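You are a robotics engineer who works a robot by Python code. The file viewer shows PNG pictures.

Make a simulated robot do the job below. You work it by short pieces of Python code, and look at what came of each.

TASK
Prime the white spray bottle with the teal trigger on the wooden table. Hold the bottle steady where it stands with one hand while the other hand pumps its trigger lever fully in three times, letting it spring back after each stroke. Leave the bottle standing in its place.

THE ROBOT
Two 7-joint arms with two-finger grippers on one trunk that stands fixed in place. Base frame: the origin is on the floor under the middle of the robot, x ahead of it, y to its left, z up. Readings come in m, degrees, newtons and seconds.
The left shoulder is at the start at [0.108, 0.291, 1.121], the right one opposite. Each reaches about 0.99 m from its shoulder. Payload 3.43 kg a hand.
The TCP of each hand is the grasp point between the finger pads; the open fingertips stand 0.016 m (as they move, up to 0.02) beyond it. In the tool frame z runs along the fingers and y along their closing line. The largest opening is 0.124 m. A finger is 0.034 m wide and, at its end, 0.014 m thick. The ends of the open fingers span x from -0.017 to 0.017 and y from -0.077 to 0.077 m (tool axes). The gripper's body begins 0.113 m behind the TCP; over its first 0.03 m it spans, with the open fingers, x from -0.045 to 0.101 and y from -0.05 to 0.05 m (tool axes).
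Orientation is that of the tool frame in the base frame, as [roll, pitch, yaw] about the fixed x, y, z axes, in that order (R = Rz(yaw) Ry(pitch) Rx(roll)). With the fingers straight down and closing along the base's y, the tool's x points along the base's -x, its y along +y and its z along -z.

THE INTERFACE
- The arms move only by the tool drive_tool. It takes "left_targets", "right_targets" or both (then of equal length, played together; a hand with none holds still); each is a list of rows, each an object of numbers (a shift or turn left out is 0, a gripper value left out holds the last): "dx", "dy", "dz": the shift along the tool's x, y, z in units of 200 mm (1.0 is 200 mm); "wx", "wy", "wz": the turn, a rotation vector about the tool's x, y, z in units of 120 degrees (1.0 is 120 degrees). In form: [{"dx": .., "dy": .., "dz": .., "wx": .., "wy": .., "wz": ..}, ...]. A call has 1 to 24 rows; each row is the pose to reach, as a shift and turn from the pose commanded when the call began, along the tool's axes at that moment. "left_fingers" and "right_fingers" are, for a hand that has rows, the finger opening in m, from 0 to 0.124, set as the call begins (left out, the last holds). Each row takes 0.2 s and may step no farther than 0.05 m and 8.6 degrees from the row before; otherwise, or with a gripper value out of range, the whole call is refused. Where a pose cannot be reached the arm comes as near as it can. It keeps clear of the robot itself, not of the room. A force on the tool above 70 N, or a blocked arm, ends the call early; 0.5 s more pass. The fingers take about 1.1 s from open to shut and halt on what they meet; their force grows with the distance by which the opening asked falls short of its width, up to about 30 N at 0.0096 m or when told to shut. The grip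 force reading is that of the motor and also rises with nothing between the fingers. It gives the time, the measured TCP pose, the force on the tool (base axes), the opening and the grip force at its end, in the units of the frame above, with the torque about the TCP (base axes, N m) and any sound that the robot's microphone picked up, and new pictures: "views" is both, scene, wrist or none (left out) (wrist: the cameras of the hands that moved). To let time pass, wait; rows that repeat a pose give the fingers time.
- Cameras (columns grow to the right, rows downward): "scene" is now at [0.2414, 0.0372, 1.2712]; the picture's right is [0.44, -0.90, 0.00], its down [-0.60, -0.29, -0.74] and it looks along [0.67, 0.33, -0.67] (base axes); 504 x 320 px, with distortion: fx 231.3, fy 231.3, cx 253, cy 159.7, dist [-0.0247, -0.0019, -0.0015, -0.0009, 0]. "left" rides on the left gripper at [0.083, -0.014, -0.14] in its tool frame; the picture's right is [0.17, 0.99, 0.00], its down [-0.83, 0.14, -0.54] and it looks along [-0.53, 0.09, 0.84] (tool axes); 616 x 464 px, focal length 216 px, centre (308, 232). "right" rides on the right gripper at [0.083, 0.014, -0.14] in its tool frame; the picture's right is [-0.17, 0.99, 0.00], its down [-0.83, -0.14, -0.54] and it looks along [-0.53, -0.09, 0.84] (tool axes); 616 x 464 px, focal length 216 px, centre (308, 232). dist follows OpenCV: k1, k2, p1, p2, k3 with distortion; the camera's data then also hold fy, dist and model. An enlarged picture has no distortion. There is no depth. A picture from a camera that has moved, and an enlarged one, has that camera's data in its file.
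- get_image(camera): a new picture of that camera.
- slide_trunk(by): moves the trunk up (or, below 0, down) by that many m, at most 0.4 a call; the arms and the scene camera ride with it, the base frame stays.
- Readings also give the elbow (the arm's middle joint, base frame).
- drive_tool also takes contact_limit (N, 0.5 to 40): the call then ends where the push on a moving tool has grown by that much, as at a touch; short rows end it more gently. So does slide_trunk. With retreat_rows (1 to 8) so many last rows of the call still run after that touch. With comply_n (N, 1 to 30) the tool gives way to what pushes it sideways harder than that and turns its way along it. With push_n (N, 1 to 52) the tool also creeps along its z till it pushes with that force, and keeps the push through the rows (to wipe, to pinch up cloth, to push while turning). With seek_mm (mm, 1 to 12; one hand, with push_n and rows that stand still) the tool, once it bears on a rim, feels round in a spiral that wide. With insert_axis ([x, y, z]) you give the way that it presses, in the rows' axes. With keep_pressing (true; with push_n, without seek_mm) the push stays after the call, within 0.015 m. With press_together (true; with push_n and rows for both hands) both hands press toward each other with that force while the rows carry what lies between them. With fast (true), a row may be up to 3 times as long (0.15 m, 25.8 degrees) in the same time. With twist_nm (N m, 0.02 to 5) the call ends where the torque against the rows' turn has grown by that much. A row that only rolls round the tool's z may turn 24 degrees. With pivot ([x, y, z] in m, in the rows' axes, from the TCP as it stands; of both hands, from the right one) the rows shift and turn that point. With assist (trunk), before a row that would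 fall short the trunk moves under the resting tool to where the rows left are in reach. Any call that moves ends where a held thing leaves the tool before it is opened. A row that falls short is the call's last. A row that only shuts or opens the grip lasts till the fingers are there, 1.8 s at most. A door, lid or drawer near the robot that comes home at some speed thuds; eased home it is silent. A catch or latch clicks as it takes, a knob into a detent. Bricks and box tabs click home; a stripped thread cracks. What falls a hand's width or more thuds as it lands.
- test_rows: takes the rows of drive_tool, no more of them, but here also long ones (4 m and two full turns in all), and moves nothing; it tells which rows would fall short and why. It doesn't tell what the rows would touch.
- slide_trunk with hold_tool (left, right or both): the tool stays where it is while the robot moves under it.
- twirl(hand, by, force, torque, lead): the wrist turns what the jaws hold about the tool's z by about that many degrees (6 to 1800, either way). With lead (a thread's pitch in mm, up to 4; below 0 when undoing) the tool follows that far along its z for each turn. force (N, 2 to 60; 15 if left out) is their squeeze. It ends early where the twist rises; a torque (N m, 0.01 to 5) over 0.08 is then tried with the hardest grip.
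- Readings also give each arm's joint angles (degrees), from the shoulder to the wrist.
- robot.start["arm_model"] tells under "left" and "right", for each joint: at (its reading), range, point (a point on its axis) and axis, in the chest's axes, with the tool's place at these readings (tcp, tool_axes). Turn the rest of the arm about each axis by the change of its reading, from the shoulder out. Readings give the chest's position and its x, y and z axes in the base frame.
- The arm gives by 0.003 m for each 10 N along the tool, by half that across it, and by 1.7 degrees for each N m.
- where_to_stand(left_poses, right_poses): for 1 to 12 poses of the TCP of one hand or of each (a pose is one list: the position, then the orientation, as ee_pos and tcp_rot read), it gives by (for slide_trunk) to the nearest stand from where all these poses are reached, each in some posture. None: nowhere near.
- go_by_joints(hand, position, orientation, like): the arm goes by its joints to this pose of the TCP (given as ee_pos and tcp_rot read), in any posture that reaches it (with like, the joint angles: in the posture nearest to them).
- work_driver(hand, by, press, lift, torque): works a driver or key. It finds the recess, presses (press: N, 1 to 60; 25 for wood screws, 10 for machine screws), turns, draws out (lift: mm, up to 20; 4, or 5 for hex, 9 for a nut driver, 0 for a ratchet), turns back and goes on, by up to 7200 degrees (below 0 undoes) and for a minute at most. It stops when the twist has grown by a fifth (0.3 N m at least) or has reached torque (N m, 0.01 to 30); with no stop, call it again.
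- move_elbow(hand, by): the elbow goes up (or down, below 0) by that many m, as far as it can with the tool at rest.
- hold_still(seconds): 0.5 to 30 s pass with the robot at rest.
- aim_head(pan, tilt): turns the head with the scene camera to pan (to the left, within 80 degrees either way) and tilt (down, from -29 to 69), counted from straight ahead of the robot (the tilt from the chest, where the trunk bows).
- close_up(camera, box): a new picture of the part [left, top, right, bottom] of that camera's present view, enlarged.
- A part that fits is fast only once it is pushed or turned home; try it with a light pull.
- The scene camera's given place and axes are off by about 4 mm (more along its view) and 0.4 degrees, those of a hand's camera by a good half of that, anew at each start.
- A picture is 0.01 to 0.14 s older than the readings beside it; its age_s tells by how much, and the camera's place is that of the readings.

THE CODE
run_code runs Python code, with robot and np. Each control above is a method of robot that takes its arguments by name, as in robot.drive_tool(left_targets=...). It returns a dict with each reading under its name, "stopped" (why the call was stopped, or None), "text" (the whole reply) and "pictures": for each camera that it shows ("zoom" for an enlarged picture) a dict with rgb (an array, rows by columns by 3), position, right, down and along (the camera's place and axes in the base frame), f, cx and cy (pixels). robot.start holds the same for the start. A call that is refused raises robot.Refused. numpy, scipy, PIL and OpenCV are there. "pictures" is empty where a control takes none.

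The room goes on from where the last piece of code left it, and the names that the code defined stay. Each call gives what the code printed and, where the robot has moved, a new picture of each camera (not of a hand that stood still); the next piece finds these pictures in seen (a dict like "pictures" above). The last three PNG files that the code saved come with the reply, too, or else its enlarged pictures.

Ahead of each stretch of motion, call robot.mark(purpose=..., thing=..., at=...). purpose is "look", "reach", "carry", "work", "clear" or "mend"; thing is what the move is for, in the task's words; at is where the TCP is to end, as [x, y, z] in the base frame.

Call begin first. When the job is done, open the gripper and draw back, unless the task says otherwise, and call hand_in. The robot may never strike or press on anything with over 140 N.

Request:
begin()

```text
The code runs in /workdir/runs/start0.
t: 0.0
left_ee_pos: [0.4006, 0.5796, 1.0309]
left_tcp_rot: [179.9, 0.0, -179.9]
left_contact_force: [0.4, 0.2, -0.3]
left_torque: [0.0, 0.0, -0.02]
left_finger_gap: 0.1238
left_grip_force: 0.1
left_joint angles: [44.1, 128.3, -1.3, 113.4, -79.3, 37.4, 114.1]
left_elbow: [0.11, 0.5925, 1.3606]
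right_ee_pos: [0.5121, 0.0227, 1.0057]
right_tcp_rot: [180.0, 0.0, 179.9]
right_contact_force: [-0.7, -1.1, -0.3]
right_torque: [0.02, 0.03, 0.02]
right_finger_gap: 0.1242
right_grip_force: 0.2
right_joint angles: [169.4, -2.1, -108.4, 93.8, -66.6, 41.0, -172.5]
right_elbow: [0.3975, -0.2476, 1.3721]
trunk travel left (down, up): [-0.27, 0.32]
chest position: [0.0919, 0.0005, 1.1317]
chest axes: [[0.7987, 0.0, -0.6017], [0.0, 1.0, 0.0], [0.6017, 0.0, 0.7987]]
head pan, tilt: [26.1, 42.0]
at 0 s; pictures: scene, right, left
```

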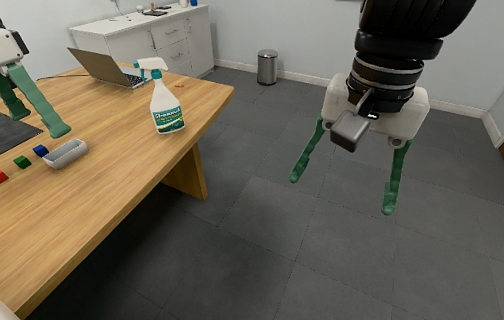

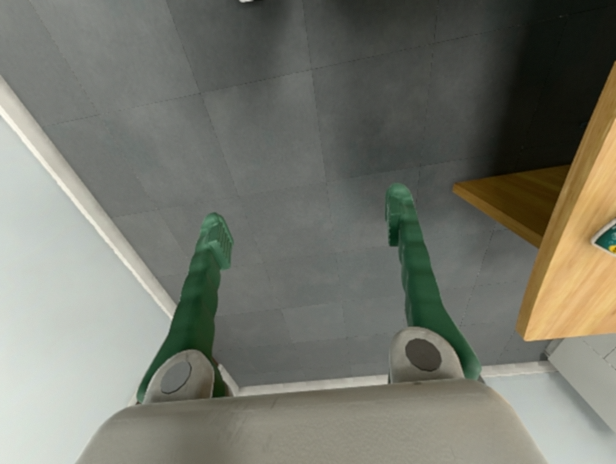

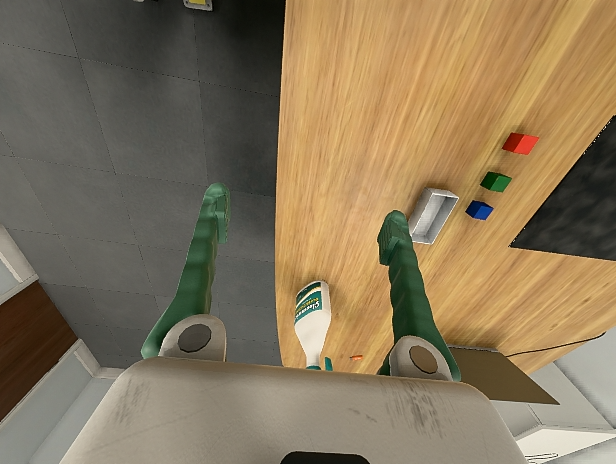

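```python
import json
print({k:v for k,v in robot.start.items() if k not in('pictures','text')})
for c,p in robot.start['pictures'].items(): print(c,{k:v for k,v in p.items() if k!='rgb'})
z1=robot.close_up(camera='scene',box=[110,45,210,145])
z2=robot.close_up(camera='left',box=[260,270,370,380])
z3=robot.close_up(camera='scene',box=[125,50,180,95])
for z in (z1,z2,z3): print({k:(v if k!='rgb' else v.shape) for k,v in z['pictures']['zoom'].items()})
```

```text
{'stopped': None, 't': 0.0, 'left_ee_pos': [0.4006, 0.5796, 1.0309], 'left_tcp_rot': [179.9, 0.0, -179.9], 'left_contact_force': [0.4, 0.2, -0.3], 'left_torque': [0.0, 0.0, -0.02], 'left_finger_gap': 0.1238, 'left_grip_force': 0.1, 'left_joint angles': [44.1, 128.3, -1.3, 113.4, -79.3, 37.4, 114.1], 'left_elbow': [0.11, 0.5925, 1.3606], 'right_ee_pos': [0.5121, 0.0227, 1.0057], 'right_tcp_rot': [180.0, 0.0, 179.9], 'right_contact_force': [-0.7, -1.1, -0.3], 'right_torque': [0.02, 0.03, 0.02], 'right_finger_gap': 0.1242, 'right_grip_force': 0.2, 'right_joint angles': [169.4, -2.1, -108.4, 93.8, -66.6, 41.0, -172.5], 'right_elbow': [0.3975, -0.2476, 1.3721], 'trunk travel left (down, up)': [-0.27, 0.32], 'chest position': [0.0919, 0.0005, 1.1317], 'chest axes': [[0.7987, 0.0, -0.6017], [0.0, 1.0, 0.0], [0.6017, 0.0, 0.7987]], 'head pan, tilt': [26.1, 42.0], 'arm_model': {'left': {'at': [44.09, 128.31, -1.28, 113.42, -79.34, 37.36, 114.13], 'range': [[-66.0, 170.0], [-23.0, 147.0], [-147.0, 147.0], [2.0, 144.0], [-84.0, 84.0], [-115.0, 115.0], [-172.0, 172.0]], 'point': [[0.02, 0.2161, 0.0], [0.02, 0.291, 0.0], [-0.0298, 0.3815, 0.0514], [-0.1225, 0.5933, 0.1933], [0.1055, 0.5344, 0.3388], [0.1597, 0.5788, 0.2998], [0.1928, 0.5788, 0.2558]], 'axis': [[0.0, -1.0, 0.0], [0.7183, 0.0, 0.6958], [0.4314, -0.7846, -0.4453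], [0.5297, 0.6198, -0.579], [0.1055, -0.7255, -0.6801], [-0.729, 0.4087, -0.5491], [-0.6016, 0.0, 0.7988]], 'slides': [False, False, False, False, False, False, False], 'tcp': [0.3071, 0.5788, 0.1041], 'tool_axes': [[-0.7988, 0.0, -0.6016], [0.0, 1.0, -0.0001], [0.6016, 0.0, -0.7988]]}, 'right': {'at': [169.42, -2.07, -108.37, 93.81, -66.59, 40.96, -172.46], 'range': [[-66.0, 170.0], [-23.0, 147.0], [-147.0, 147.0], [2.0, 144.0], [-84.0, 84.0], [-115.0, 115.0], [-172.0, 172.0]], 'point': [[0.02, -0.216, 0.0], [0.02, -0.291, 0.0], [0.0412, -0.2868, 0.1134], [0.1004, -0.2466, 0.3751], [0.1868, 0.0161, 0.3633], [0.265, 0.023, 0.3463], [0.2981, 0.023, 0.3023]], 'axis': [[0.0, -1.0, 0.0], [0.983, 0.0, -0.1837], [0.1836, 0.0361, 0.9823], [-0.935, 0.315, 0.1631], [0.2033, 0.099, 0.9741], [-0.1048, 0.9914, -0.0789], [0.6019, 0.0, -0.7986]], 'slides': [False, False, False, False, False, False, False], 'tcp': [0.4124, 0.023, 0.1506], 'tool_axes': [[-0.7986, 0.0001, -0.6019], [0.0001, 1.0, 0.0001], [0.6019, 0.0, -0.7986]]}}}
scene {'position': array([0.2414, 0.0372, 1.2712]), 'right': array([ 0.4392, -0.8984,  0.    ]), 'down': array([-0.6015, -0.2941, -0.7428]), 'along': array([ 0.6673,  0.3262, -0.6696]), 'f': 231.3, 'cx': 253.0, 'cy': 159.7, 'fy': 231.3, 'dist': array([-0.0247, -0.0019, -0.0015, -0.0009,  0.    ]), 'model': 'radial', 'age_s': 0.04}
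right {'position': array([0.4295, 0.0357, 1.1441]), 'right': array([ 0.1657,  0.9862, -0.0015]), 'down': array([ 0.8304, -0.1386,  0.5397]), 'along': array([ 0.532 , -0.0907, -0.8419]), 'f': 215.9, 'cx': 308.0, 'cy': 232.0, 'age_s': 0.04}
left {'position': array([0.3179, 0.5644, 1.1713]), 'right': array([-1.674e-01,  9.859e-01,  8.000e-04]), 'down': array([0.8305, 0.1406, 0.5391]), 'along': array([ 0.5314,  0.0909, -0.8422]), 'f': 215.9, 'cx': 308.0, 'cy': 232.0, 'age_s': 0.036}
{'position': array([0.2414, 0.0372, 1.2712]), 'right': array([ 0.4392, -0.8984,  0.    ]), 'down': array([-0.6015, -0.2941, -0.7428]), 'along': array([ 0.6673,  0.3262, -0.6696]), 'f': 727.7, 'cx': 547.4, 'cy': 365.1, 'age_s': 0.04, 'rgb': (319, 504, 3)}
{'position': array([0.3179, 0.5644, 1.1713]), 'right': array([-1.674e-01,  9.859e-01,  8.000e-04]), 'down': array([0.8305, 0.1406, 0.5391]), 'along': array([ 0.5314,  0.0909, -0.8422]), 'f': 910.6, 'cx': 278.5, 'cy': -160.3, 'age_s': 0.036, 'rgb': (464, 616, 3)}
{'position': array([0.2414, 0.0372, 1.2712]), 'right': array([ 0.4392, -0.8984,  0.    ]), 'down': array([-0.6015, -0.2941, -0.7428]), 'along': array([ 0.6673,  0.3262, -0.6696]), 'f': 1606.2, 'cx': 955.3, 'cy': 769.5, 'age_s': 0.04, 'rgb': (319, 504, 3)}
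at 0 s; pictures: 002_zoom.png, 003_zoom.png, 004_zoom.png
```

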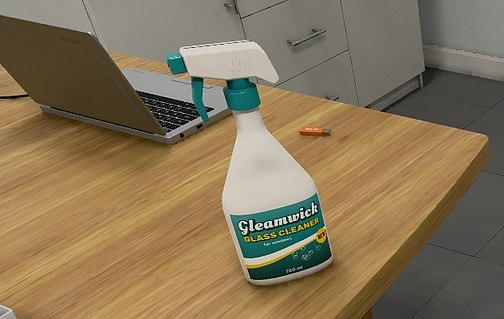

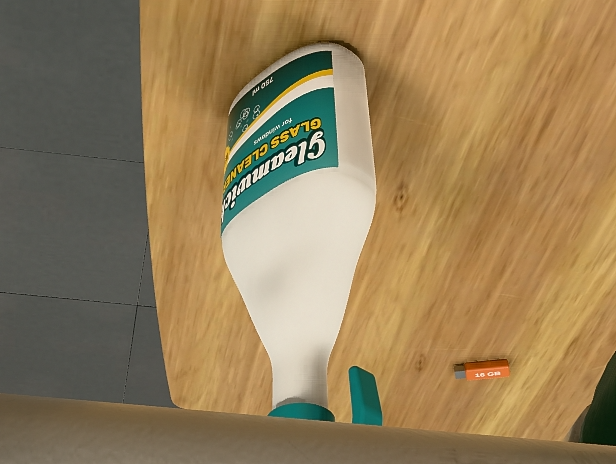

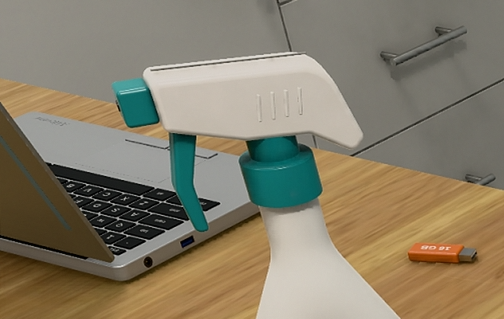

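```python
from PIL import Image, ImageDraw
import cv2
from scipy.spatial.transform import Rotation as Rot
Z1,Z2,Z3=[z['pictures']['zoom'] for z in (z1,z2,z3)]
def ray(p,u,v):
    x=(u-p['cx'])/p['f']; y=(v-p['cy'])/p.get('fy',p['f'])
    if 'dist' in p and p['dist'] is not None:
        K=np.array([[p['f'],0,p['cx']],[0,p.get('fy',p['f']),p['cy']],[0,0,1]])
        x,y=cv2.undistortPoints(np.array([[[u,v]]],float),K,np.array(p['dist']))[0,0]
    d=np.array(p['right'])*x+np.array(p['down'])*y+np.array(p['along'])
    return np.array(p['position']),d/np.linalg.norm(d)
def tri(*obs):
    A=np.zeros((3,3));b=np.zeros(3);rs=[]
    for p,u,v in obs:
        o,d=ray(p,u,v);M=np.eye(3)-np.outer(d,d);A+=M;b+=M@o;rs.append((o,M))
    X=np.linalg.solve(A,b)
    return X.round(4),[round(float(np.linalg.norm(M@(X-o))),4) for o,M in rs]
def onz(p,u,v,z):
    o,d=ray(p,u,v);return o+d*(z-o[2])/d[2]
def proj(p,X):
    q=np.array(X)-np.array(p['position']);z=q@p['along']
    return np.array([p['cx']+p['f']*(q@p['right'])/z,p['cy']+p.get('fy',p['f'])*(q@p['down'])/z])
print('usb',tri((Z3,436,250),(Z2,487,370)))
print('usb metal',tri((Z3,477,255),(Z2,455,372)))
print('trig tip',tri((Z3,203,229),(Z2,362,370)))
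zs=robot.close_up(camera='scene',box=[0,125,100,190])['pictures']['zoom']
zl=robot.close_up(camera='left',box=[400,120,560,250])['pictures']['zoom']
Z4=robot.close_up(camera='scene',box=[140,90,200,140])['pictures']['zoom']
```

```text
usb (array([1.0916, 0.8796, 0.7585]), [0.0048, 0.0048])
usb metal (array([1.1083, 0.8565, 0.7531]), [0.0043, 0.0043])
trig tip (array([0.7414, 0.6758, 0.9513]), [0.0033, 0.0033])
at 0 s; pictures: 005_zoom.png, 006_zoom.png, 007_zoom.png
```

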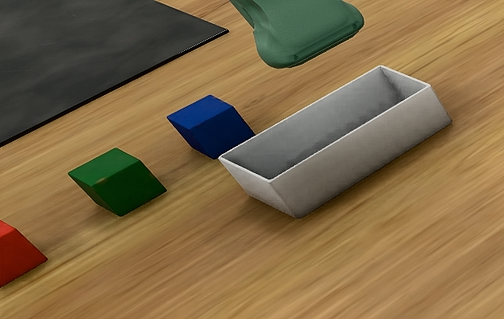

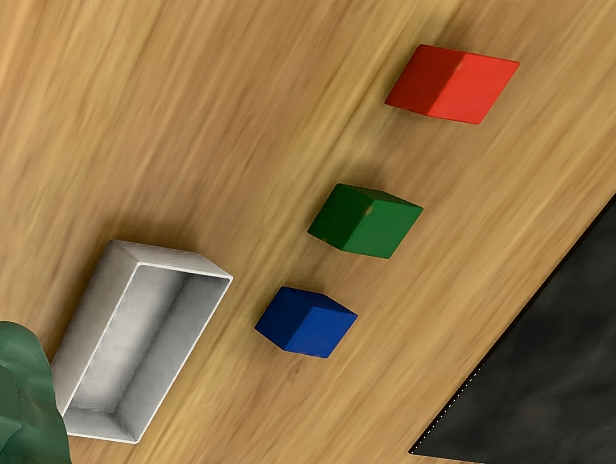

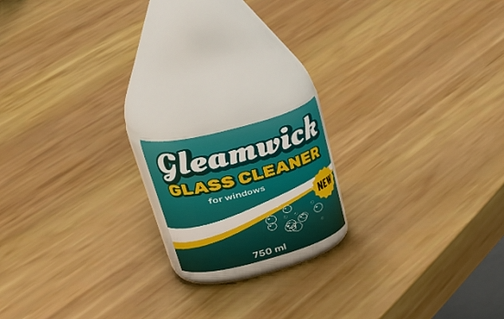

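```python
print('mat corner',tri((zs,229,31),(zl,409,453)))
print('tray near top R',tri((zs,270,181),(zl,139,263)))
print('tray near top L',tri((zs,219,158),(zl,232,278)))
print('tray far top L',tri((zs,382,66),(zl,137,442)))
print('tray near bot R',tri((zs,298,218),(zl,112,240)))
print('label TL',tri((Z4,139,139),(Z2,338,167)))
print('label BL',tri((Z4,181,270),(Z2,331,51)))
print('750',tri((Z4,269,251),(Z2,262,86)))
print('G',tri((Z4,168,165),(Z2,317,148)))
S0=robot.start['pictures']['scene'];L0=robot.start['pictures']['left'];R0=robot.start['pictures']['right']
for uv in [(234,87),(15,310),(120,203)]: print(onz(S0,*uv,0.75))
for uv in [(286,0),(277,200),(277,330)]: print(onz(L0,*uv,0.75))
Zr=robot.close_up(camera='right',box=[516,190,616,290])['pictures']['zoom']
```

```text
mat corner (array([0.5349, 1.0712, 0.7702]), [0.0007, 0.0007])
tray near top R (array([0.4325, 0.8187, 0.7959]), [0.0004, 0.0004])
tray near top L (array([0.4314, 0.87  , 0.7971]), [0.0008, 0.0008])
tray far top L (array([0.5424, 0.8735, 0.7946]), [0.0013, 0.0013])
tray near bot R (array([0.4324, 0.8203, 0.7622]), [0.0006, 0.0006])
label TL (array([0.7235, 0.6661, 0.8538]), [0.0028, 0.0028])
label BL (array([0.7231, 0.6664, 0.7674]), [0.002, 0.002])
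750 (array([0.7574, 0.6286, 0.7709]), [0.0021, 0.0021])
G (array([0.729 , 0.6562, 0.8376]), [0.0023, 0.0023])
[1.22244373 0.62616592 0.75      ]
[0.14562222 0.52080646 0.75      ]
[0.43349181 0.54625239 0.75      ]
[0.21596001 0.51679069 0.75      ]
[0.51540821 0.53173656 0.75      ]
[0.97522678 0.57367736 0.75      ]
at 0 s; pictures: 008_zoom.png
```

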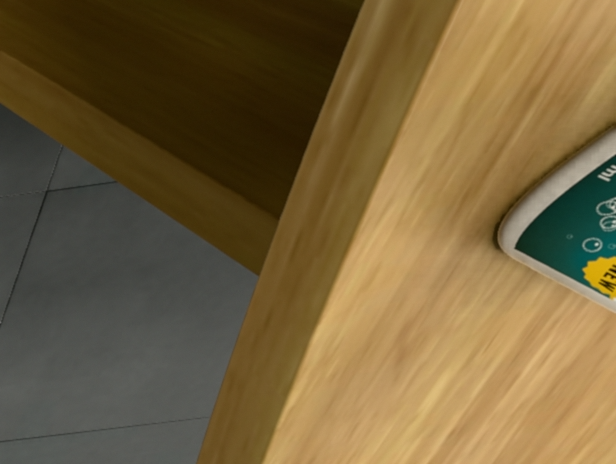

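```python
def az(p,u,v):
    o,d=ray(p,u,v);return o[:2],d[:2]/np.linalg.norm(d[:2])
def inter(a,b):
    t=np.linalg.solve(np.c_[a[1],-b[1]],b[0]-a[0]);return a[0]+a[1]*t[0]
print(inter(az(Z3,292.5,215),az(Z2,300,388)))
print(tri((Z3,292.5,215),(Z2,300,388)))
print('NEW',tri((Z4,324,183),(Zr,606,279)))
def up(p,name,k=2,box=None):
    im=Image.fromarray(p['rgb'])
    if box: im=im.crop(box)
    im=im.resize((im.width*k,im.height*k),Image.LANCZOS);im.save(name)
Z5=robot.close_up(camera='scene',box=[130,54,172,86])['pictures']['zoom']
Z6=robot.close_up(camera='left',box=[295,340,345,378])['pictures']['zoom']
up(Z5,'a.png',2);up(Z6,'b.png',2);up(Z1,'c.png',3,(150,20,360,300))
```

```text
[0.77655587 0.65315568]
(array([0.7742, 0.6527, 0.9476]), [0.0055, 0.0055])
NEW (array([0.8174, 0.6333, 0.7799]), [0.0046, 0.0046])
at 0 s; pictures: a.png, b.png, c.png
```

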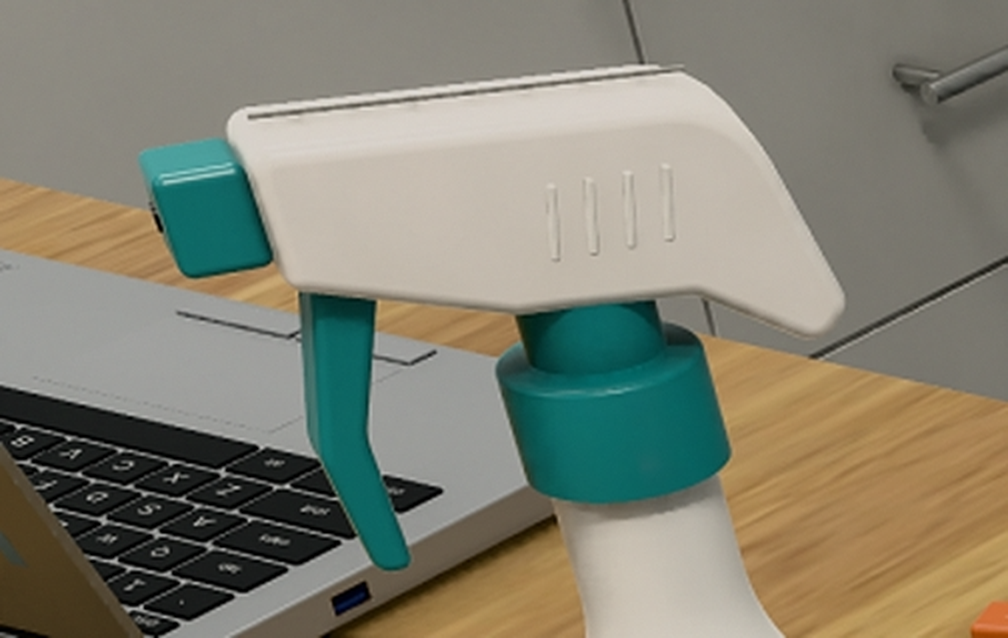

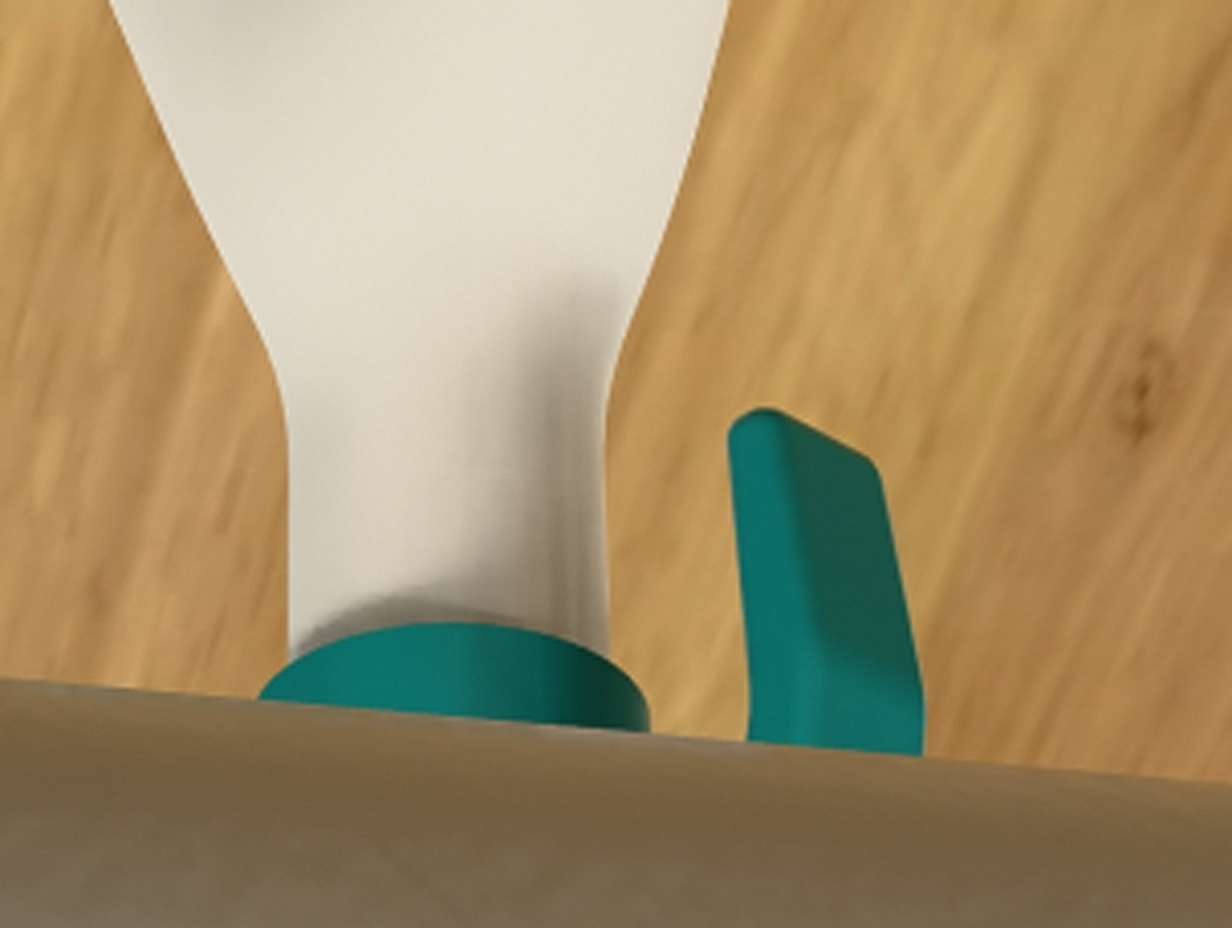

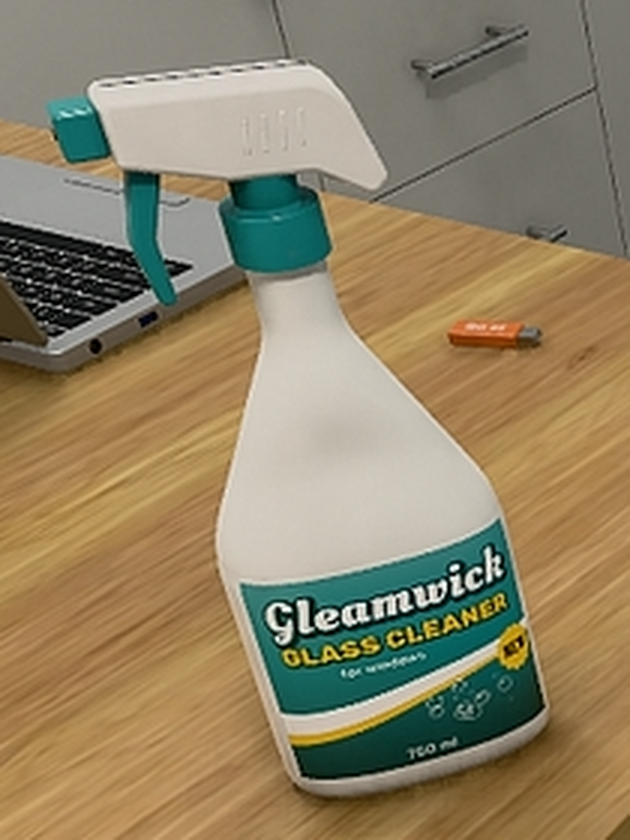

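```python
C=inter(az(Z5,(555+722)/4,(505+478)/4),az(Z6,449/2,520/2));print('axis',C)
T=inter(az(Z5,390/2,562/2),az(Z6,803/2,440/2));print('trig',T,np.degrees(np.arctan2(*(T-C)[::-1])),np.linalg.norm(T-C))
print(tri((Z5,390/2,562/2),(Z6,803/2,440/2)))
for z in (1.02,1.025,1.03,1.035):
    a=onz(Z5,124,58.5,z);b=onz(Z5,340,34,z);d=(a-b)[:2];d/=np.linalg.norm(d)
    print(z,a.round(4),b.round(4),np.degrees(np.arctan2(d[1],d[0])),d[0]*(C-b[:2])[1]-d[1]*(C-b[:2])[0])
# rectify to the mid plane
def rect(p,C,th,name,srange=(-0.08,0.09),zrange=(0.75,1.05),k=3000,off=0):
    n=np.array([np.cos(np.radians(th)),np.sin(np.radians(th)),0]);m=np.array([-n[1],n[0],0])
    ss=np.arange(srange[1],srange[0],-1/k);zz=np.arange(zrange[1],zrange[0],-1/k)
    S,Zz=np.meshgrid(ss,zz)
    X=np.array([C[0],C[1],0])+off*m+S[...,None]*n+Zz[...,None]*np.array([0,0,1])
    q=X-p['position'];w=q@p['along']
    u=p['cx']+p['f']*(q@p['right'])/w;v=p['cy']+p['f']*(q@p['down'])/w
    im=Image.fromarray(cv2.remap(p['rgb'],u.astype('f4'),v.astype('f4'),cv2.INTER_CUBIC));d=ImageDraw.Draw(im,'RGBA')
    for s in np.arange(np.ceil(srange[0]*100),srange[1]*100):
        x=(srange[1]-s/100)*k;d.line([x,0,x,im.height],fill=(255,0,0,70));d.text((x+1,0),str(int(s)),fill=(255,255,0))
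    for z in np.arange(np.ceil(zrange[0]*100),zrange[1]*100):
        y=(zrange[1]-z/100)*k;d.line([0,y,im.width,y],fill=(255,0,0,70));d.text((0,y),str(int(z)),fill=(255,255,0))
    im.save(name);return im
rect(Z1,C,147,'a.png');rect(Z2,C,147,'b.png');rect(Z5,C,147,'c.png',zrange=(0.93,1.05),k=6000)
```

```text
axis [0.77691024 0.65338519]
trig [0.74149996 0.67558975] 147.90959799333373 0.04179630131696082
(array([0.74  , 0.6751, 0.9523]), [0.0031, 0.0031])
1.02 [0.7556 0.6931 1.02  ] [0.804  0.6472 1.02  ] 136.50619492368665 0.014145758938087772
1.025 [0.7454 0.68   1.025 ] [0.7928 0.6351 1.025 ] 136.5061949236866 -0.002369676668370426
1.03 [0.7352 0.667  1.03  ] [0.7816 0.6229 1.03  ] 136.50619492368656 -0.018885112274829127
1.035 [0.7249 0.6539 1.035 ] [0.7704 0.6108 1.035 ] 136.50619492368662 -0.03540054788128723
at 0 s; pictures: a.png, b.png, c.png
```

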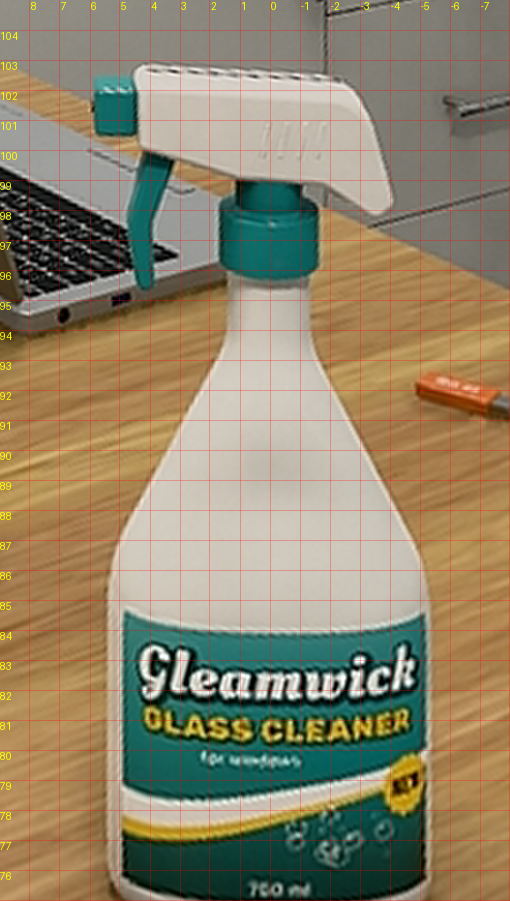

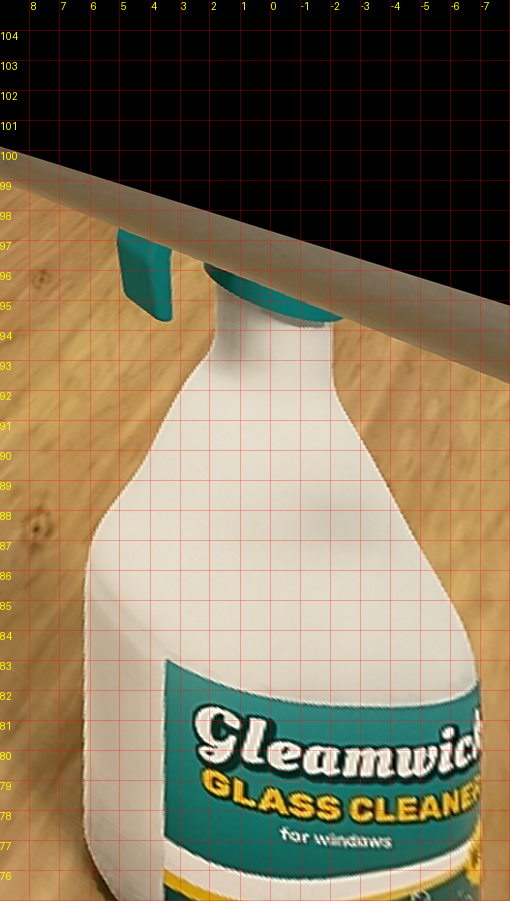

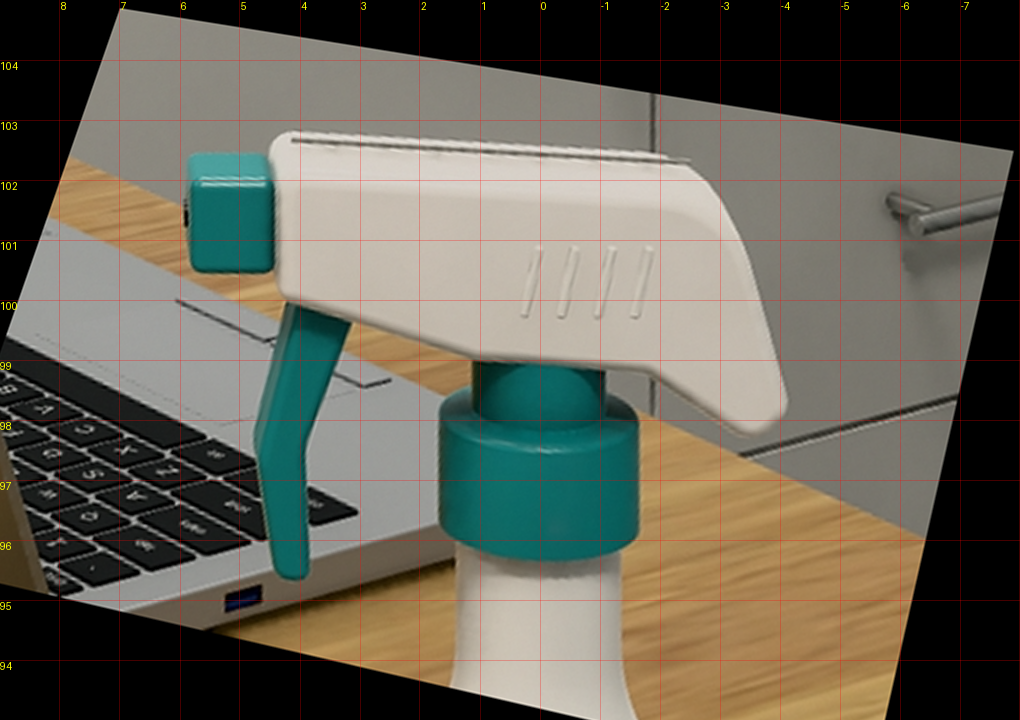

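```python
th=147.0
n=np.array([np.cos(np.radians(th)),np.sin(np.radians(th)),0]);m=np.array([-n[1],n[0],0]);ez=np.array([0,0,1.])
C3=np.array([C[0],C[1],0])
def frame(azd,pitch,camup=True,roll=0):
    a,p=np.radians(azd),np.radians(pitch)
    z=np.array([np.cos(a)*np.cos(p),np.sin(a)*np.cos(p),-np.sin(p)])
    x=ez-z*(ez@z);x/=np.linalg.norm(x)
    if not camup:x=-x
    R=np.c_[x,np.cross(z,x),z]
    return R@Rot.from_euler('z',roll,degrees=True).as_matrix()
def pose(p,R): return [float(v) for v in p]+[float(v) for v in Rot.from_matrix(R).as_euler('xyz',degrees=True)]
import warnings;warnings.filterwarnings('ignore')
for z in (0.82,0.965):
  for pit in (0,15):
    for back in (0,0.05,0.1):
        R=frame(57,pit);p=C3+ez*z-back*R[:,2]
        r=robot.where_to_stand(right_poses=[pose(p,R)]);print('R',z,pit,back,r['text'])
for z in (0.82,0.965):
    R=frame(57,10);r=robot.where_to_stand(left_poses=[pose(C3+ez*z,R)]);print('L',z,r['text'])
```

```text
R 0.82 0 0 by: None
R 0.82 0 0.05 by: None
R 0.82 0 0.1 by: None
R 0.82 15 0 by: None
R 0.82 15 0.05 by: None
R 0.82 15 0.1 by: None
R 0.965 0 0 by: None
R 0.965 0 0.05 by: None
R 0.965 0 0.1 by: None
R 0.965 15 0 by: None
R 0.965 15 0.05 by: None
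R 0.965 15 0.1 by: None
L 0.82 by: -0.1
L 0.965 by: 0.0
at 0 s; pictures: scene
```

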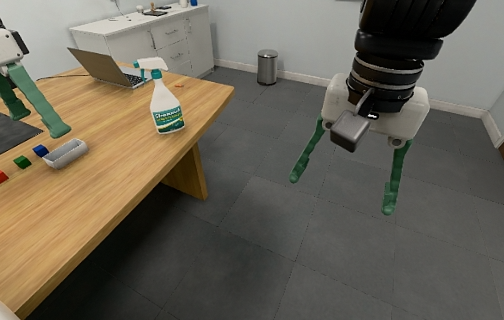

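```python
import time
t0=time.time()
for z in (0.82,0.9,0.97):
  for azd in (45,57,70,85):
    for pit in (0,):
      for roll in (0,):
        R=frame(azd,pit,roll=roll)
        res=None
        for back in (0,0.04,0.08,0.12,0.16,0.2,0.25,0.3):
            p=C3+ez*z-back*R[:,2]
            r=robot.where_to_stand(right_poses=[pose(p,R)])
            if r.get('by') is not None: res=(back,r['by']);break
        print(z,azd,pit,res)
print(time.time()-t0, r)
```

```text
0.82 45 0 None
0.82 57 0 (0.3, -0.2)
0.82 70 0 (0.3, -0.2)
0.82 85 0 (0.3, -0.2)
0.9 45 0 None
0.9 57 0 (0.3, -0.1)
0.9 70 0 (0.3, -0.2)
0.9 85 0 (0.3, -0.2)
0.97 45 0 None
0.97 57 0 (0.3, -0.1)
0.97 70 0 (0.3, -0.1)
0.97 85 0 (0.3, -0.2)
11.614284992218018 {'stopped': None, 'text': 'by: -0.2', 'by': -0.2, 'pictures': {}}
at 0 s; pictures: scene
```

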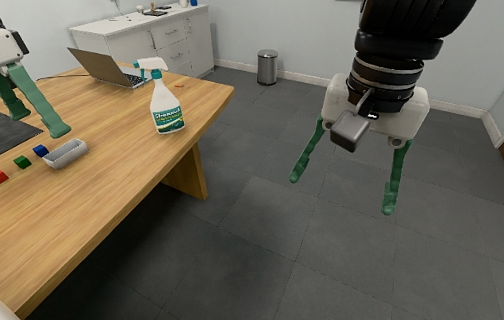

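```python
def Rof(e): return Rot.from_euler('xyz',e,degrees=True).as_matrix()
def row(p0,R0,p,R):
    d=R0.T@(np.array(p)-p0)/0.2;w=Rot.from_matrix(R0.T@R).as_rotvec(degrees=True)/120
    return dict(dx=float(d[0]),dy=float(d[1]),dz=float(d[2]),wx=float(w[0]),wy=float(w[1]),wz=float(w[2]))
st=robot.start
pR,RR=np.array(st['right_ee_pos']),Rof(st['right_tcp_rot']);pL,RL=np.array(st['left_ee_pos']),Rof(st['left_tcp_rot'])
for z,pit,roll in ((0.965,8,0),(0.965,8,180),(0.85,14,0),(0.85,14,180),(1.0,5,90)):
    r=robot.test_rows(right_targets=[row(pR,RR,C3+ez*z,frame(55,pit,roll=roll))]);print(z,pit,roll,r['text'])
# how far ahead can the right hand get, by height
for z in (0.6,0.75,0.9,1.05,1.2,1.4):
    last=None
    for x in np.arange(0.9,1.5,0.04):
        r=robot.where_to_stand(right_poses=[pose([x,-0.29,z],frame(0,0))])
        if r['by'] is None: break
        last=(round(x,2),r['by'])
    print(z,last)
```

```text
0.965 8 0 right hand would fall short: row 1 (row 1: the arm would meet the robot's body; short by 0.496 m and 101.0 degrees; no clear posture reaches the last pose from here; with assist the robot looks for a place from which the rows are in reach)
0.965 8 180 right hand would fall short: row 1 (row 1: the arm would meet the robot's body; short by 0.636 m and 89.0 degrees; no clear posture reaches the last pose from here; with assist the robot looks for a place from which the rows are in reach)
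0.85 14 0 right hand would fall short: row 1 (row 1: the arm would meet the robot's body; short by 0.534 m and 105.0 degrees; no clear posture reaches the last pose from here; with assist the robot looks for a place from which the rows are in reach)
0.85 14 180 right hand would fall short: row 1 (row 1: the arm would meet the robot's body; short by 0.657 m and 85.0 degrees; no clear posture reaches the last pose from here; with assist the robot looks for a place from which the rows are in reach)
1.0 5 90 right hand would fall short: row 1 (row 1: joint 1, 7 at its end (1 is at the shoulder); short by 0.679 m and 154.0 degrees; no clear posture reaches the last pose from here; with assist the robot looks for a place from which the rows are in reach)
0.6 (np.float64(1.02), -0.2)
0.75 (np.float64(1.1), -0.2)
0.9 (np.float64(1.1), -0.2)
1.05 (np.float64(1.1), -0.2)
1.2 (np.float64(1.06), -0.1)
1.4 (np.float64(0.98), 0.1)
at 0 s; pictures: scene
```

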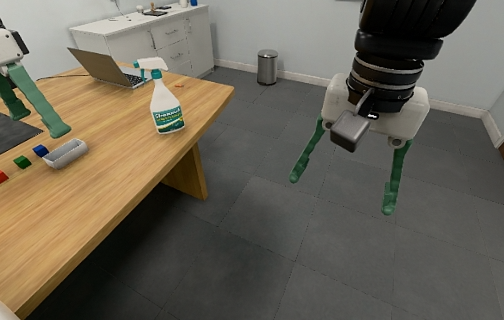

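```python
from scipy.optimize import minimize, least_squares
AM=robot.start['arm_model']
def fk(h,q,pts=False):
    a=AM[h];R=np.eye(3);t=np.zeros(3);P=[]
    for i in range(7):
        p=np.array(a['point'][i]);ax=np.array(a['axis'][i]);ax/=np.linalg.norm(ax)
        P.append(R@p+t)
        Ri=Rot.from_rotvec(ax*np.radians(q[i]-a['at'][i])).as_matrix()
        t=R@(p-Ri@p)+t;R=R@Ri
    out=(R@np.array(a['tcp'])+t,R@np.array(a['tool_axes']).T)
    return out+(np.array(P),) if pts else out
cp=np.array(st['chest position']);cA=np.array(st['chest axes']).T
print('check',cp+cA@fk('right',AM['right']['at'])[0],(cA@fk('right',AM['right']['at'])[1]).round(2))
rng=np.random.default_rng(0);B=np.array(AM['right']['range'])
def best(f,N=15):
    rs=[minimize(f,rng.uniform(B[:,0],B[:,1]),bounds=B) for _ in range(N)];r=min(rs,key=lambda r:r.fun);return r
r=best(lambda q:-1000*fk('right',q)[0][1]);print('max y of right TCP',-r.fun/1000,r.x.round(0))
for name,c,pit in (('now',cp,37),('low',np.array([0.19,0,0.87]),65),('generous',np.array([0.3,0,0.87]),70)):
    A=Rot.from_euler('y',pit,degrees=True).as_matrix()
    r=best(lambda q:1000*np.linalg.norm(c+A@fk('right',q)[0]-(C3+ez*0.88)),8);print(name,'short by',r.fun/1000)
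for x in (0.3,0.4,0.5,0.6,0.7):
    last=None
    for y in np.arange(0.3,0.66,0.03):
        ok=None
        for azd in (70,90):
            r=robot.where_to_stand(right_poses=[pose([x,y,0.95],frame(azd,5))])
            if r['by'] is not None: ok=(round(float(y),2),azd,r['by']);break
        if ok is None: break
        last=ok
    print(x,last)
```

```text
check [0.5118999  0.0235     1.00384314] [[-1.  0.  0.]
 [ 0.  1.  0.]
 [-0.  0. -1.]]
max y of right TCP 0.49066605647530415 [ 106.  -23.  -90.   72.    0.   -5. -165.]
now short by 0.24666411500890087
low short by 0.19875132711119559
generous short by 0.17357184520074645
0.3 (0.45, 90, 0.0)
0.4 (0.48, 90, 0.0)
0.5 (0.45, 70, 0.0)
0.6 (0.42, 70, -0.1)
0.7 (0.39, 70, -0.1)
at 0 s; pictures: scene
```

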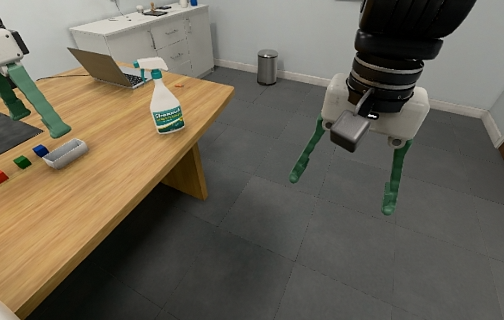

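```python
for cam,pit in ((True,12),(True,20),(False,28),(False,35)):
    R=frame(-33,pit,cam);g=C3+ez*0.828
    ps=[pose(g,R),pose(g+n*0.09+ez*0.02,R)]
    print('L',cam,pit,robot.where_to_stand(left_poses=ps)['by'],robot.where_to_stand(left_poses=ps[:1])['by'])
    print('   ',robot.test_rows(left_targets=[row(pL,RL,g+n*0.09+ez*0.02,R),row(pL,RL,g,R)])['text'])
for W in ((0.62,0.33),(0.58,0.30),(0.55,0.38)):
  for azd in (57,70):
    for cam in (True,False):
        R=frame(azd,0,cam);g=np.array([*W,0.965])
        print('R',W,azd,cam,robot.where_to_stand(right_poses=[pose(g,R),pose(g-0.08*R[:,2],R)])['by'],robot.test_rows(right_targets=[row(pR,RR,g-0.1*R[:,2],R),row(pR,RR,g,R)])['text'])
Zg=robot.close_up(camera='scene',box=[270,60,450,230])['pictures']['zoom']
Zg=robot.close_up(camera='scene',box=[0,20,100,150])['pictures']['zoom']
```

```text
L True 12 -0.2 -0.2
    left hand would fall short: row 1, 2 (row 1: joint 7 at its end (1 is at the shoulder); short by 0.081 m and 33.0 degrees; another posture of the arm reaches the last pose; with assist the robot looks for a place from which the rows are in reach)
L True 20 -0.2 -0.2
    left hand would fall short: row 1, 2 (row 1: joint 7 at its end (1 is at the shoulder); short by 0.064 m and 26.0 degrees; another posture of the arm reaches the last pose; with assist the robot looks for a place from which the rows are in reach)
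L False 28 -0.2 -0.2
    every row is in reach
L False 35 -0.2 -0.2
    every row is in reach
R (0.62, 0.33) 57 True 0.0 every row is in reach
R (0.62, 0.33) 57 False 0.0 right hand would fall short: row 1, 2 (row 1: the arm would meet the robot's body; short by 0.102 m and 45.0 degrees; another posture of the arm reaches the last pose; with assist the robot looks for a place from which the rows are in reach)
R (0.62, 0.33) 70 True 0.0 every row is in reach
R (0.62, 0.33) 70 False 0.0 right hand would fall short: row 1, 2 (row 1: joint 1, 7 at its end (1 is at the shoulder); short by 0.147 m and 70.0 degrees; another posture of the arm reaches the last pose; with assist the robot looks for a place from which the rows are in reach)
R (0.58, 0.3) 57 True 0.0 every row is in reach
R (0.58, 0.3) 57 False 0.0 right hand would fall short: row 1, 2 (row 1: the arm would meet the robot's body; short by 0.074 m and 38.0 degrees; another posture of the arm reaches the last pose; with assist the robot looks for a place from which the rows are in reach)
R (0.58, 0.3) 70 True 0.0 every row is in reach
R (0.58, 0.3) 70 False 0.0 right hand would fall short: row 1, 2 (row 1: joint 1, 7 at its end (1 is at the shoulder); short by 0.113 m and 65.0 degrees; another posture of the arm reaches the last pose; with assist the robot looks for a place from which the rows are in reach)
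R (0.55, 0.38) 57 True 0.0 every row is in reach
R (0.55, 0.38) 57 False 0.0 right hand would fall short: row 1, 2 (row 1: the arm would meet the robot's body; short by 0.102 m and 38.0 degrees; another posture of the arm reaches the last pose; with assist the robot looks for a place from which the rows are in reach)
R (0.55, 0.38) 70 True 0.0 every row is in reach
R (0.55, 0.38) 70 False 0.0 right hand would fall short: row 1, 2 (row 1: joint 1, 7 at its end (1 is at the shoulder); short by 0.138 m and 56.0 degrees; another posture of the arm reaches the last pose; with assist the robot looks for a place from which the rows are in reach)
at 0 s; pictures: scene, 242_zoom.png, 243_zoom.png
```

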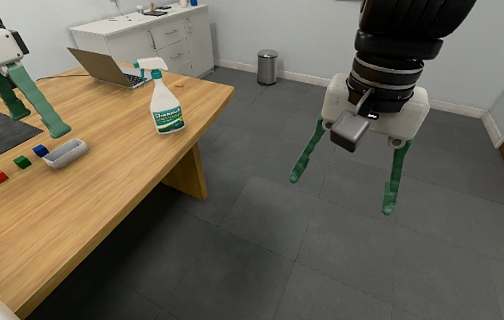

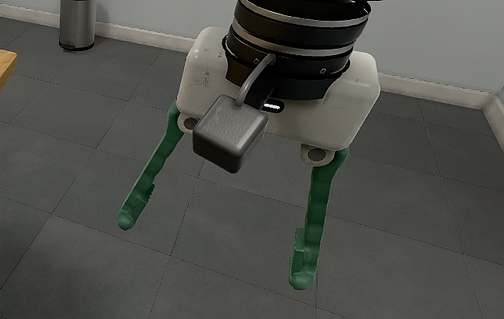

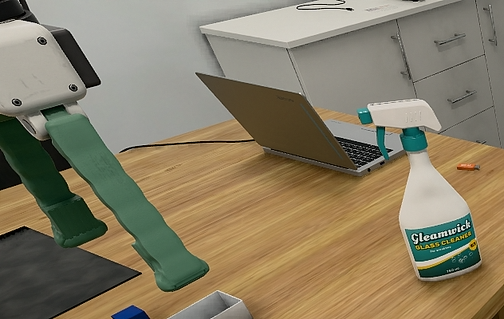

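```python
from scipy.spatial.transform import Slerp
def ik(h,p,R,q0,c=cp,A=cA):
    B=np.array(AM[h]['range'])
    def f(q):
        pp,RR_=fk(h,q)
        return np.r_[1000*(c+A@pp-p),5*Rot.from_matrix((A@RR_).T@R).as_rotvec(degrees=True),0.02*(q-q0)]
    r=least_squares(f,np.clip(q0,B[:,0]+.1,B[:,1]-.1),bounds=(B[:,0],B[:,1]));return r.x,np.linalg.norm(r.fun[:6])
RG=frame(-33,28,False);G=C3+0.004*n+ez*0.826
PRE=G-0.11*RG[:,2];print(G,PRE)
q=np.array(st['left_joint angles']);sl=Slerp([0,1],Rot.from_matrix([RL,RG]))
for t in np.linspace(0.2,1,5):
    q,e=ik('left',pL+(PRE-pL)*t,sl(t).as_matrix(),q);P=fk('left',q,True)[2]@cA.T+cp;print(q.round(0),round(e,1),P[3].round(2),P[5].round(2))
for p,R in ((G,RG),(G+[-0.09,-0.16,0.015],frame(-28,28,False)),(G+[-0.18,-0.32,0.015],frame(-23,28,False))):
    q,e=ik('left',p,R,q);P=fk('left',q,True)[2]@cA.T+cp;print(q.round(0),round(e,1),P[3].round(2),P[5].round(2))
for ex in (0,0.02,0.04,0.06):
    print(ex,robot.test_rows(left_targets=[row(pL,RL,PRE-m*ex,RG),row(pL,RL,G-m*ex,RG)])['text'])
q=np.array(st['right_joint angles']);RT=frame(67,0,True);sl=Slerp([0,1],Rot.from_matrix([RR,RT]));g=np.array([0.59,0.335,0.97])
print(Rot.from_matrix(RR.T@RT).as_rotvec(degrees=True))
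for t in np.linspace(0.125,1,8):
    q,e=ik('right',pR+(g-0.1*RT[:,2]-pR)*t,sl(t).as_matrix(),q);P=fk('right',q,True)[2]@cA.T+cp;print(q.round(0),round(e,1),P[3].round(2),P[5].round(2))
q,e=ik('right',g,RT,q);print(q.round(0),e)
```

```text
[0.77355556 0.65556374 0.826     ] [0.69210032 0.70846139 0.87764187]
[ 48. 120.  -6. 109. -71.  29. 107.] 0.0 [0.1  0.63 1.31] [0.41 0.62 1.24]
[ 51. 111. -12. 102. -62.  25.  96.] 0.0 [0.11 0.65 1.25] [0.42 0.67 1.19]
[ 52. 102. -17.  92. -51.  26.  83.] 0.0 [0.12 0.67 1.2 ] [0.44 0.72 1.13]
[ 72.  83. -24.  73. -61.  25.  57.] 0.0 [0.16 0.67 1.09] [0.47 0.77 1.07]
[100.  71. -56.  43. -58.  43.  36.] 0.1 [0.25 0.65 1.07] [0.51 0.83 0.99]
[105.  58. -66.  31. -49.  44.  38.] 0.0 [0.33 0.6  1.05] [0.59 0.77 0.94]
[ 89.  84. -71. 101. -11.   7.  78.] 0.0 [0.17 0.67 1.08] [0.49 0.6  0.96]
[ 84.  83. -75. 133.  -2. -29.  79.] 0.0 [0.17 0.67 1.07] [0.39 0.42 0.96]
0 every row is in reach
0.02 every row is in reach
0.04 left hand would fall short: row 2 (row 2: joint 1 at its end (1 is at the shoulder); short by 0.031 m and 0.0 degrees; another posture of the arm reaches the last pose; with assist the robot looks for a place from which the rows are in reach)
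0.06 left hand would fall short: row 2 (row 2: joint 1 at its end (1 is at the shoulder); short by 0.091 m and 0.0 degrees; the last pose is in reach with the trunk moved by -0.05 m; with assist the robot looks for a place from which the rows are in reach)
[-85.78407809  56.88696157  85.78407809]
[ 162.    3. -104.   92.  -63.   40. -162.] 0.0 [ 0.43 -0.28  1.34] [0.54 0.   1.24]
[ 154.    9.  -98.   93.  -57.   36. -151.] 0.0 [ 0.45 -0.32  1.29] [ 0.56 -0.02  1.22]
[ 145.   14.  -93.   96.  -51.   29. -139.] 0.0 [ 0.47 -0.35  1.23] [ 0.57 -0.04  1.19]
[ 135.   18.  -88.  100.  -43.   20. -129.] 0.0 [ 0.48 -0.38  1.18] [ 0.57 -0.05  1.14]
[ 126.   20.  -85.  104.  -34.    9. -121.] 0.0 [ 0.48 -0.39  1.11] [ 0.55 -0.05  1.1 ]
[ 116.   20.  -83.  107.  -24.   -4. -117.] 0.0 [ 0.47 -0.39  1.05] [ 0.52 -0.05  1.05]
[ 105.   17.  -82.  109.  -11.  -16. -117.] 0.0 [ 0.46 -0.37  0.99] [ 0.49 -0.02  1.01]
[  95.   11.  -82.  108.    5.  -26. -123.] 0.0 [ 0.43 -0.33  0.92] [0.46 0.02 0.97]
[  97.   -3.  -82.   88.    4.  -21. -122.] 0.0031301803974647133
at 0 s; pictures: scene
```

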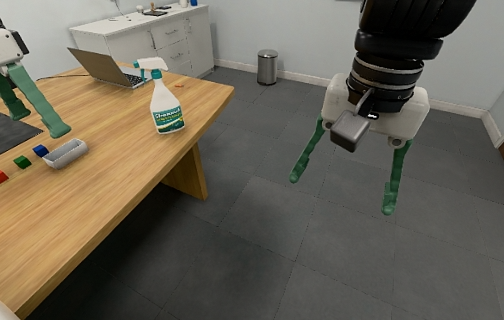

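```python
cmd={}
def sync(r,hs=('left','right')):
    for h in hs: cmd[h]=(np.array(r[h+'_ee_pos']),Rof(r[h+'_tcp_rot']))
def show(r):
    print(r['text'])
def line(p0,R0,p1,R1,N,ease=True,via=None):
    sl=Slerp([0,1],Rot.from_matrix([R0,R1]));out=[]
    for i in range(1,N+1):
        t=i/N
        if ease: t=0.5*t+0.5*(3*t*t-2*t**3)
        t=min(t,1.0)
        p=p0+(p1-p0)*t if via is None else (1-t)**2*p0+2*t*(1-t)*via+t*t*p1
        out.append((p,sl(t).as_matrix()))
    return out
def rows_for(h,path): return [row(*cmd[h],p,R) for p,R in path]
def drive(left=None,right=None,test=False,**kw):
    a={}
    if left: a['left_targets']=rows_for('left',left)
    if right: a['right_targets']=rows_for('right',right)
    if test: return robot.test_rows(**a)['text']
    r=robot.drive_tool(**a,**kw)
    if r['stopped']: sync(r,[h for h,x in (('left',left),('right',right)) if x])
    else:
        if left: cmd['left']=left[-1]
        if right: cmd['right']=right[-1]
    return r
robot.mark(purpose='reach',thing='white spray bottle',at=[float(v) for v in G])
r=robot.slide_trunk(by=-0.07);show(r);sync(r)
path=line(*cmd['left'],PRE,RG,13,via=np.array([0.56,0.70,0.95]))
t=drive(left=path,test=True);print(t)
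if t.startswith('every'):
    r=drive(left=path);show(r)
```

```text
t: 1.4
left_ee_pos: [0.3994, 0.5794, 0.9629]
left_tcp_rot: [179.9, 0.3, -180.0]
left_contact_force: [-0.1, -0.3, -0.5]
left_torque: [-0.02, -0.04, -0.03]
left_finger_gap: 0.1238
left_grip_force: 0.0
left_joint angles: [52.1, 126.2, -1.7, 115.5, -83.6, 36.6, 113.4]
left_elbow: [0.112, 0.6037, 1.2784]
right_ee_pos: [0.5105, 0.0228, 0.9373]
right_tcp_rot: [179.9, 0.2, -179.9]
right_contact_force: [-0.7, -0.5, 0.2]
right_torque: [-0.02, -0.01, 0.0]
right_finger_gap: 0.1242
right_grip_force: 0.1
right_joint angles: [168.6, -0.3, -100.1, 95.9, -75.0, 36.7, -172.2]
right_elbow: [0.4335, -0.2548, 1.283]
trunk travel left (down, up): [-0.2, 0.39]
chest position: [0.1107, -0.0012, 1.0621]
chest axes: [[0.7616, 0.0003, -0.648], [-0.0001, 1.0, 0.0004], [0.648, -0.0003, 0.7616]]
head pan, tilt: [26.1, 42.0]
every row is in reach
t: 4.7
left_ee_pos: [0.6935, 0.709, 0.8745]
left_tcp_rot: [-179.6, 61.5, 147.4]
left_contact_force: [-0.1, -0.3, 0.1]
left_torque: [0.0, -0.01, -0.02]
left_finger_gap: 0.1238
left_grip_force: 0.0
left_joint angles: [-3.2, 102.8, 17.6, 63.6, -0.7, 52.0, 86.6]
left_elbow: [0.2113, 0.6644, 1.0968]
right_ee_pos: [0.5124, 0.0228, 0.9346]
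right_tcp_rot: [179.9, 0.1, -179.9]
right_contact_force: [-0.5, -0.1, 0.4]
right_torque: [0.01, -0.02, -0.01]
right_finger_gap: 0.1242
right_grip_force: 0.0
right_joint angles: [168.5, -0.3, -100.2, 95.9, -74.9, 36.6, -172.2]
right_elbow: [0.4335, -0.2548, 1.283]
left joints allow a turn about the tool's z of: [320.0, -100.0]
trunk travel left (down, up): [-0.2, 0.39]
chest position: [0.1104, 0.0004, 1.0624]
chest axes: [[0.7612, 0.0001, -0.6485], [0.0, 1.0, 0.0001], [0.6485, -0.0001, 0.7612]]
head pan, tilt: [26.1, 42.0]
at 5 s; pictures: scene, right, left
```

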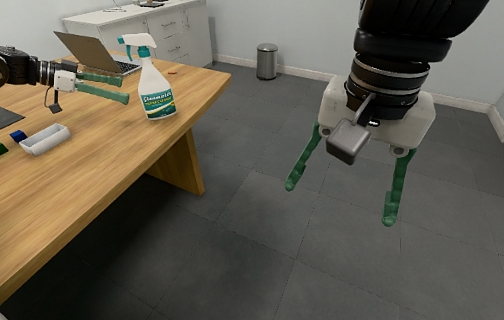

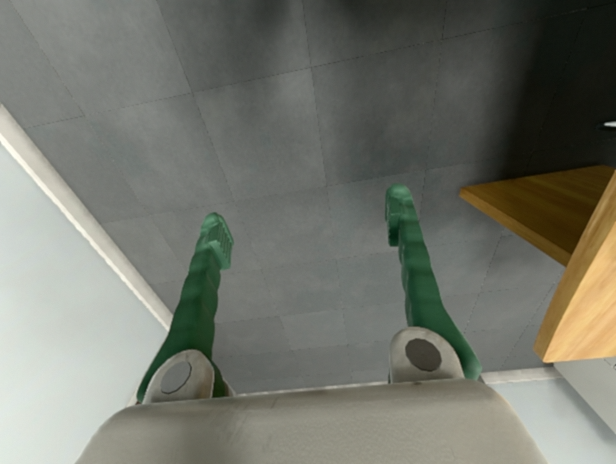

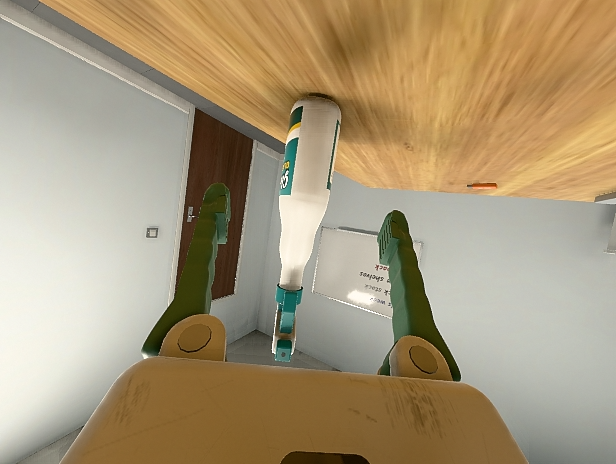

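```python
S1=seen['scene'];L1=seen['left'];rPRE=r
A1=robot.close_up(camera='left',box=[210,85,410,235])['pictures']['zoom']
A2=robot.close_up(camera='left',box=[225,272,349,365])['pictures']['zoom']
A3=robot.close_up(camera='scene',box=[40,25,200,127])['pictures']['zoom']
A4=robot.close_up(camera='scene',box=[110,27,170,65])['pictures']['zoom']
up(A1,'a.png',2);up(A2,'b.png',2);up(A4,'c.png',2)
print(cmd['left'][0],A1['position'])
```

```text
[0.69210032 0.70846139 0.87764187] [0.5504 0.7856 0.867 ]
at 5 s; pictures: a.png, b.png, c.png
```

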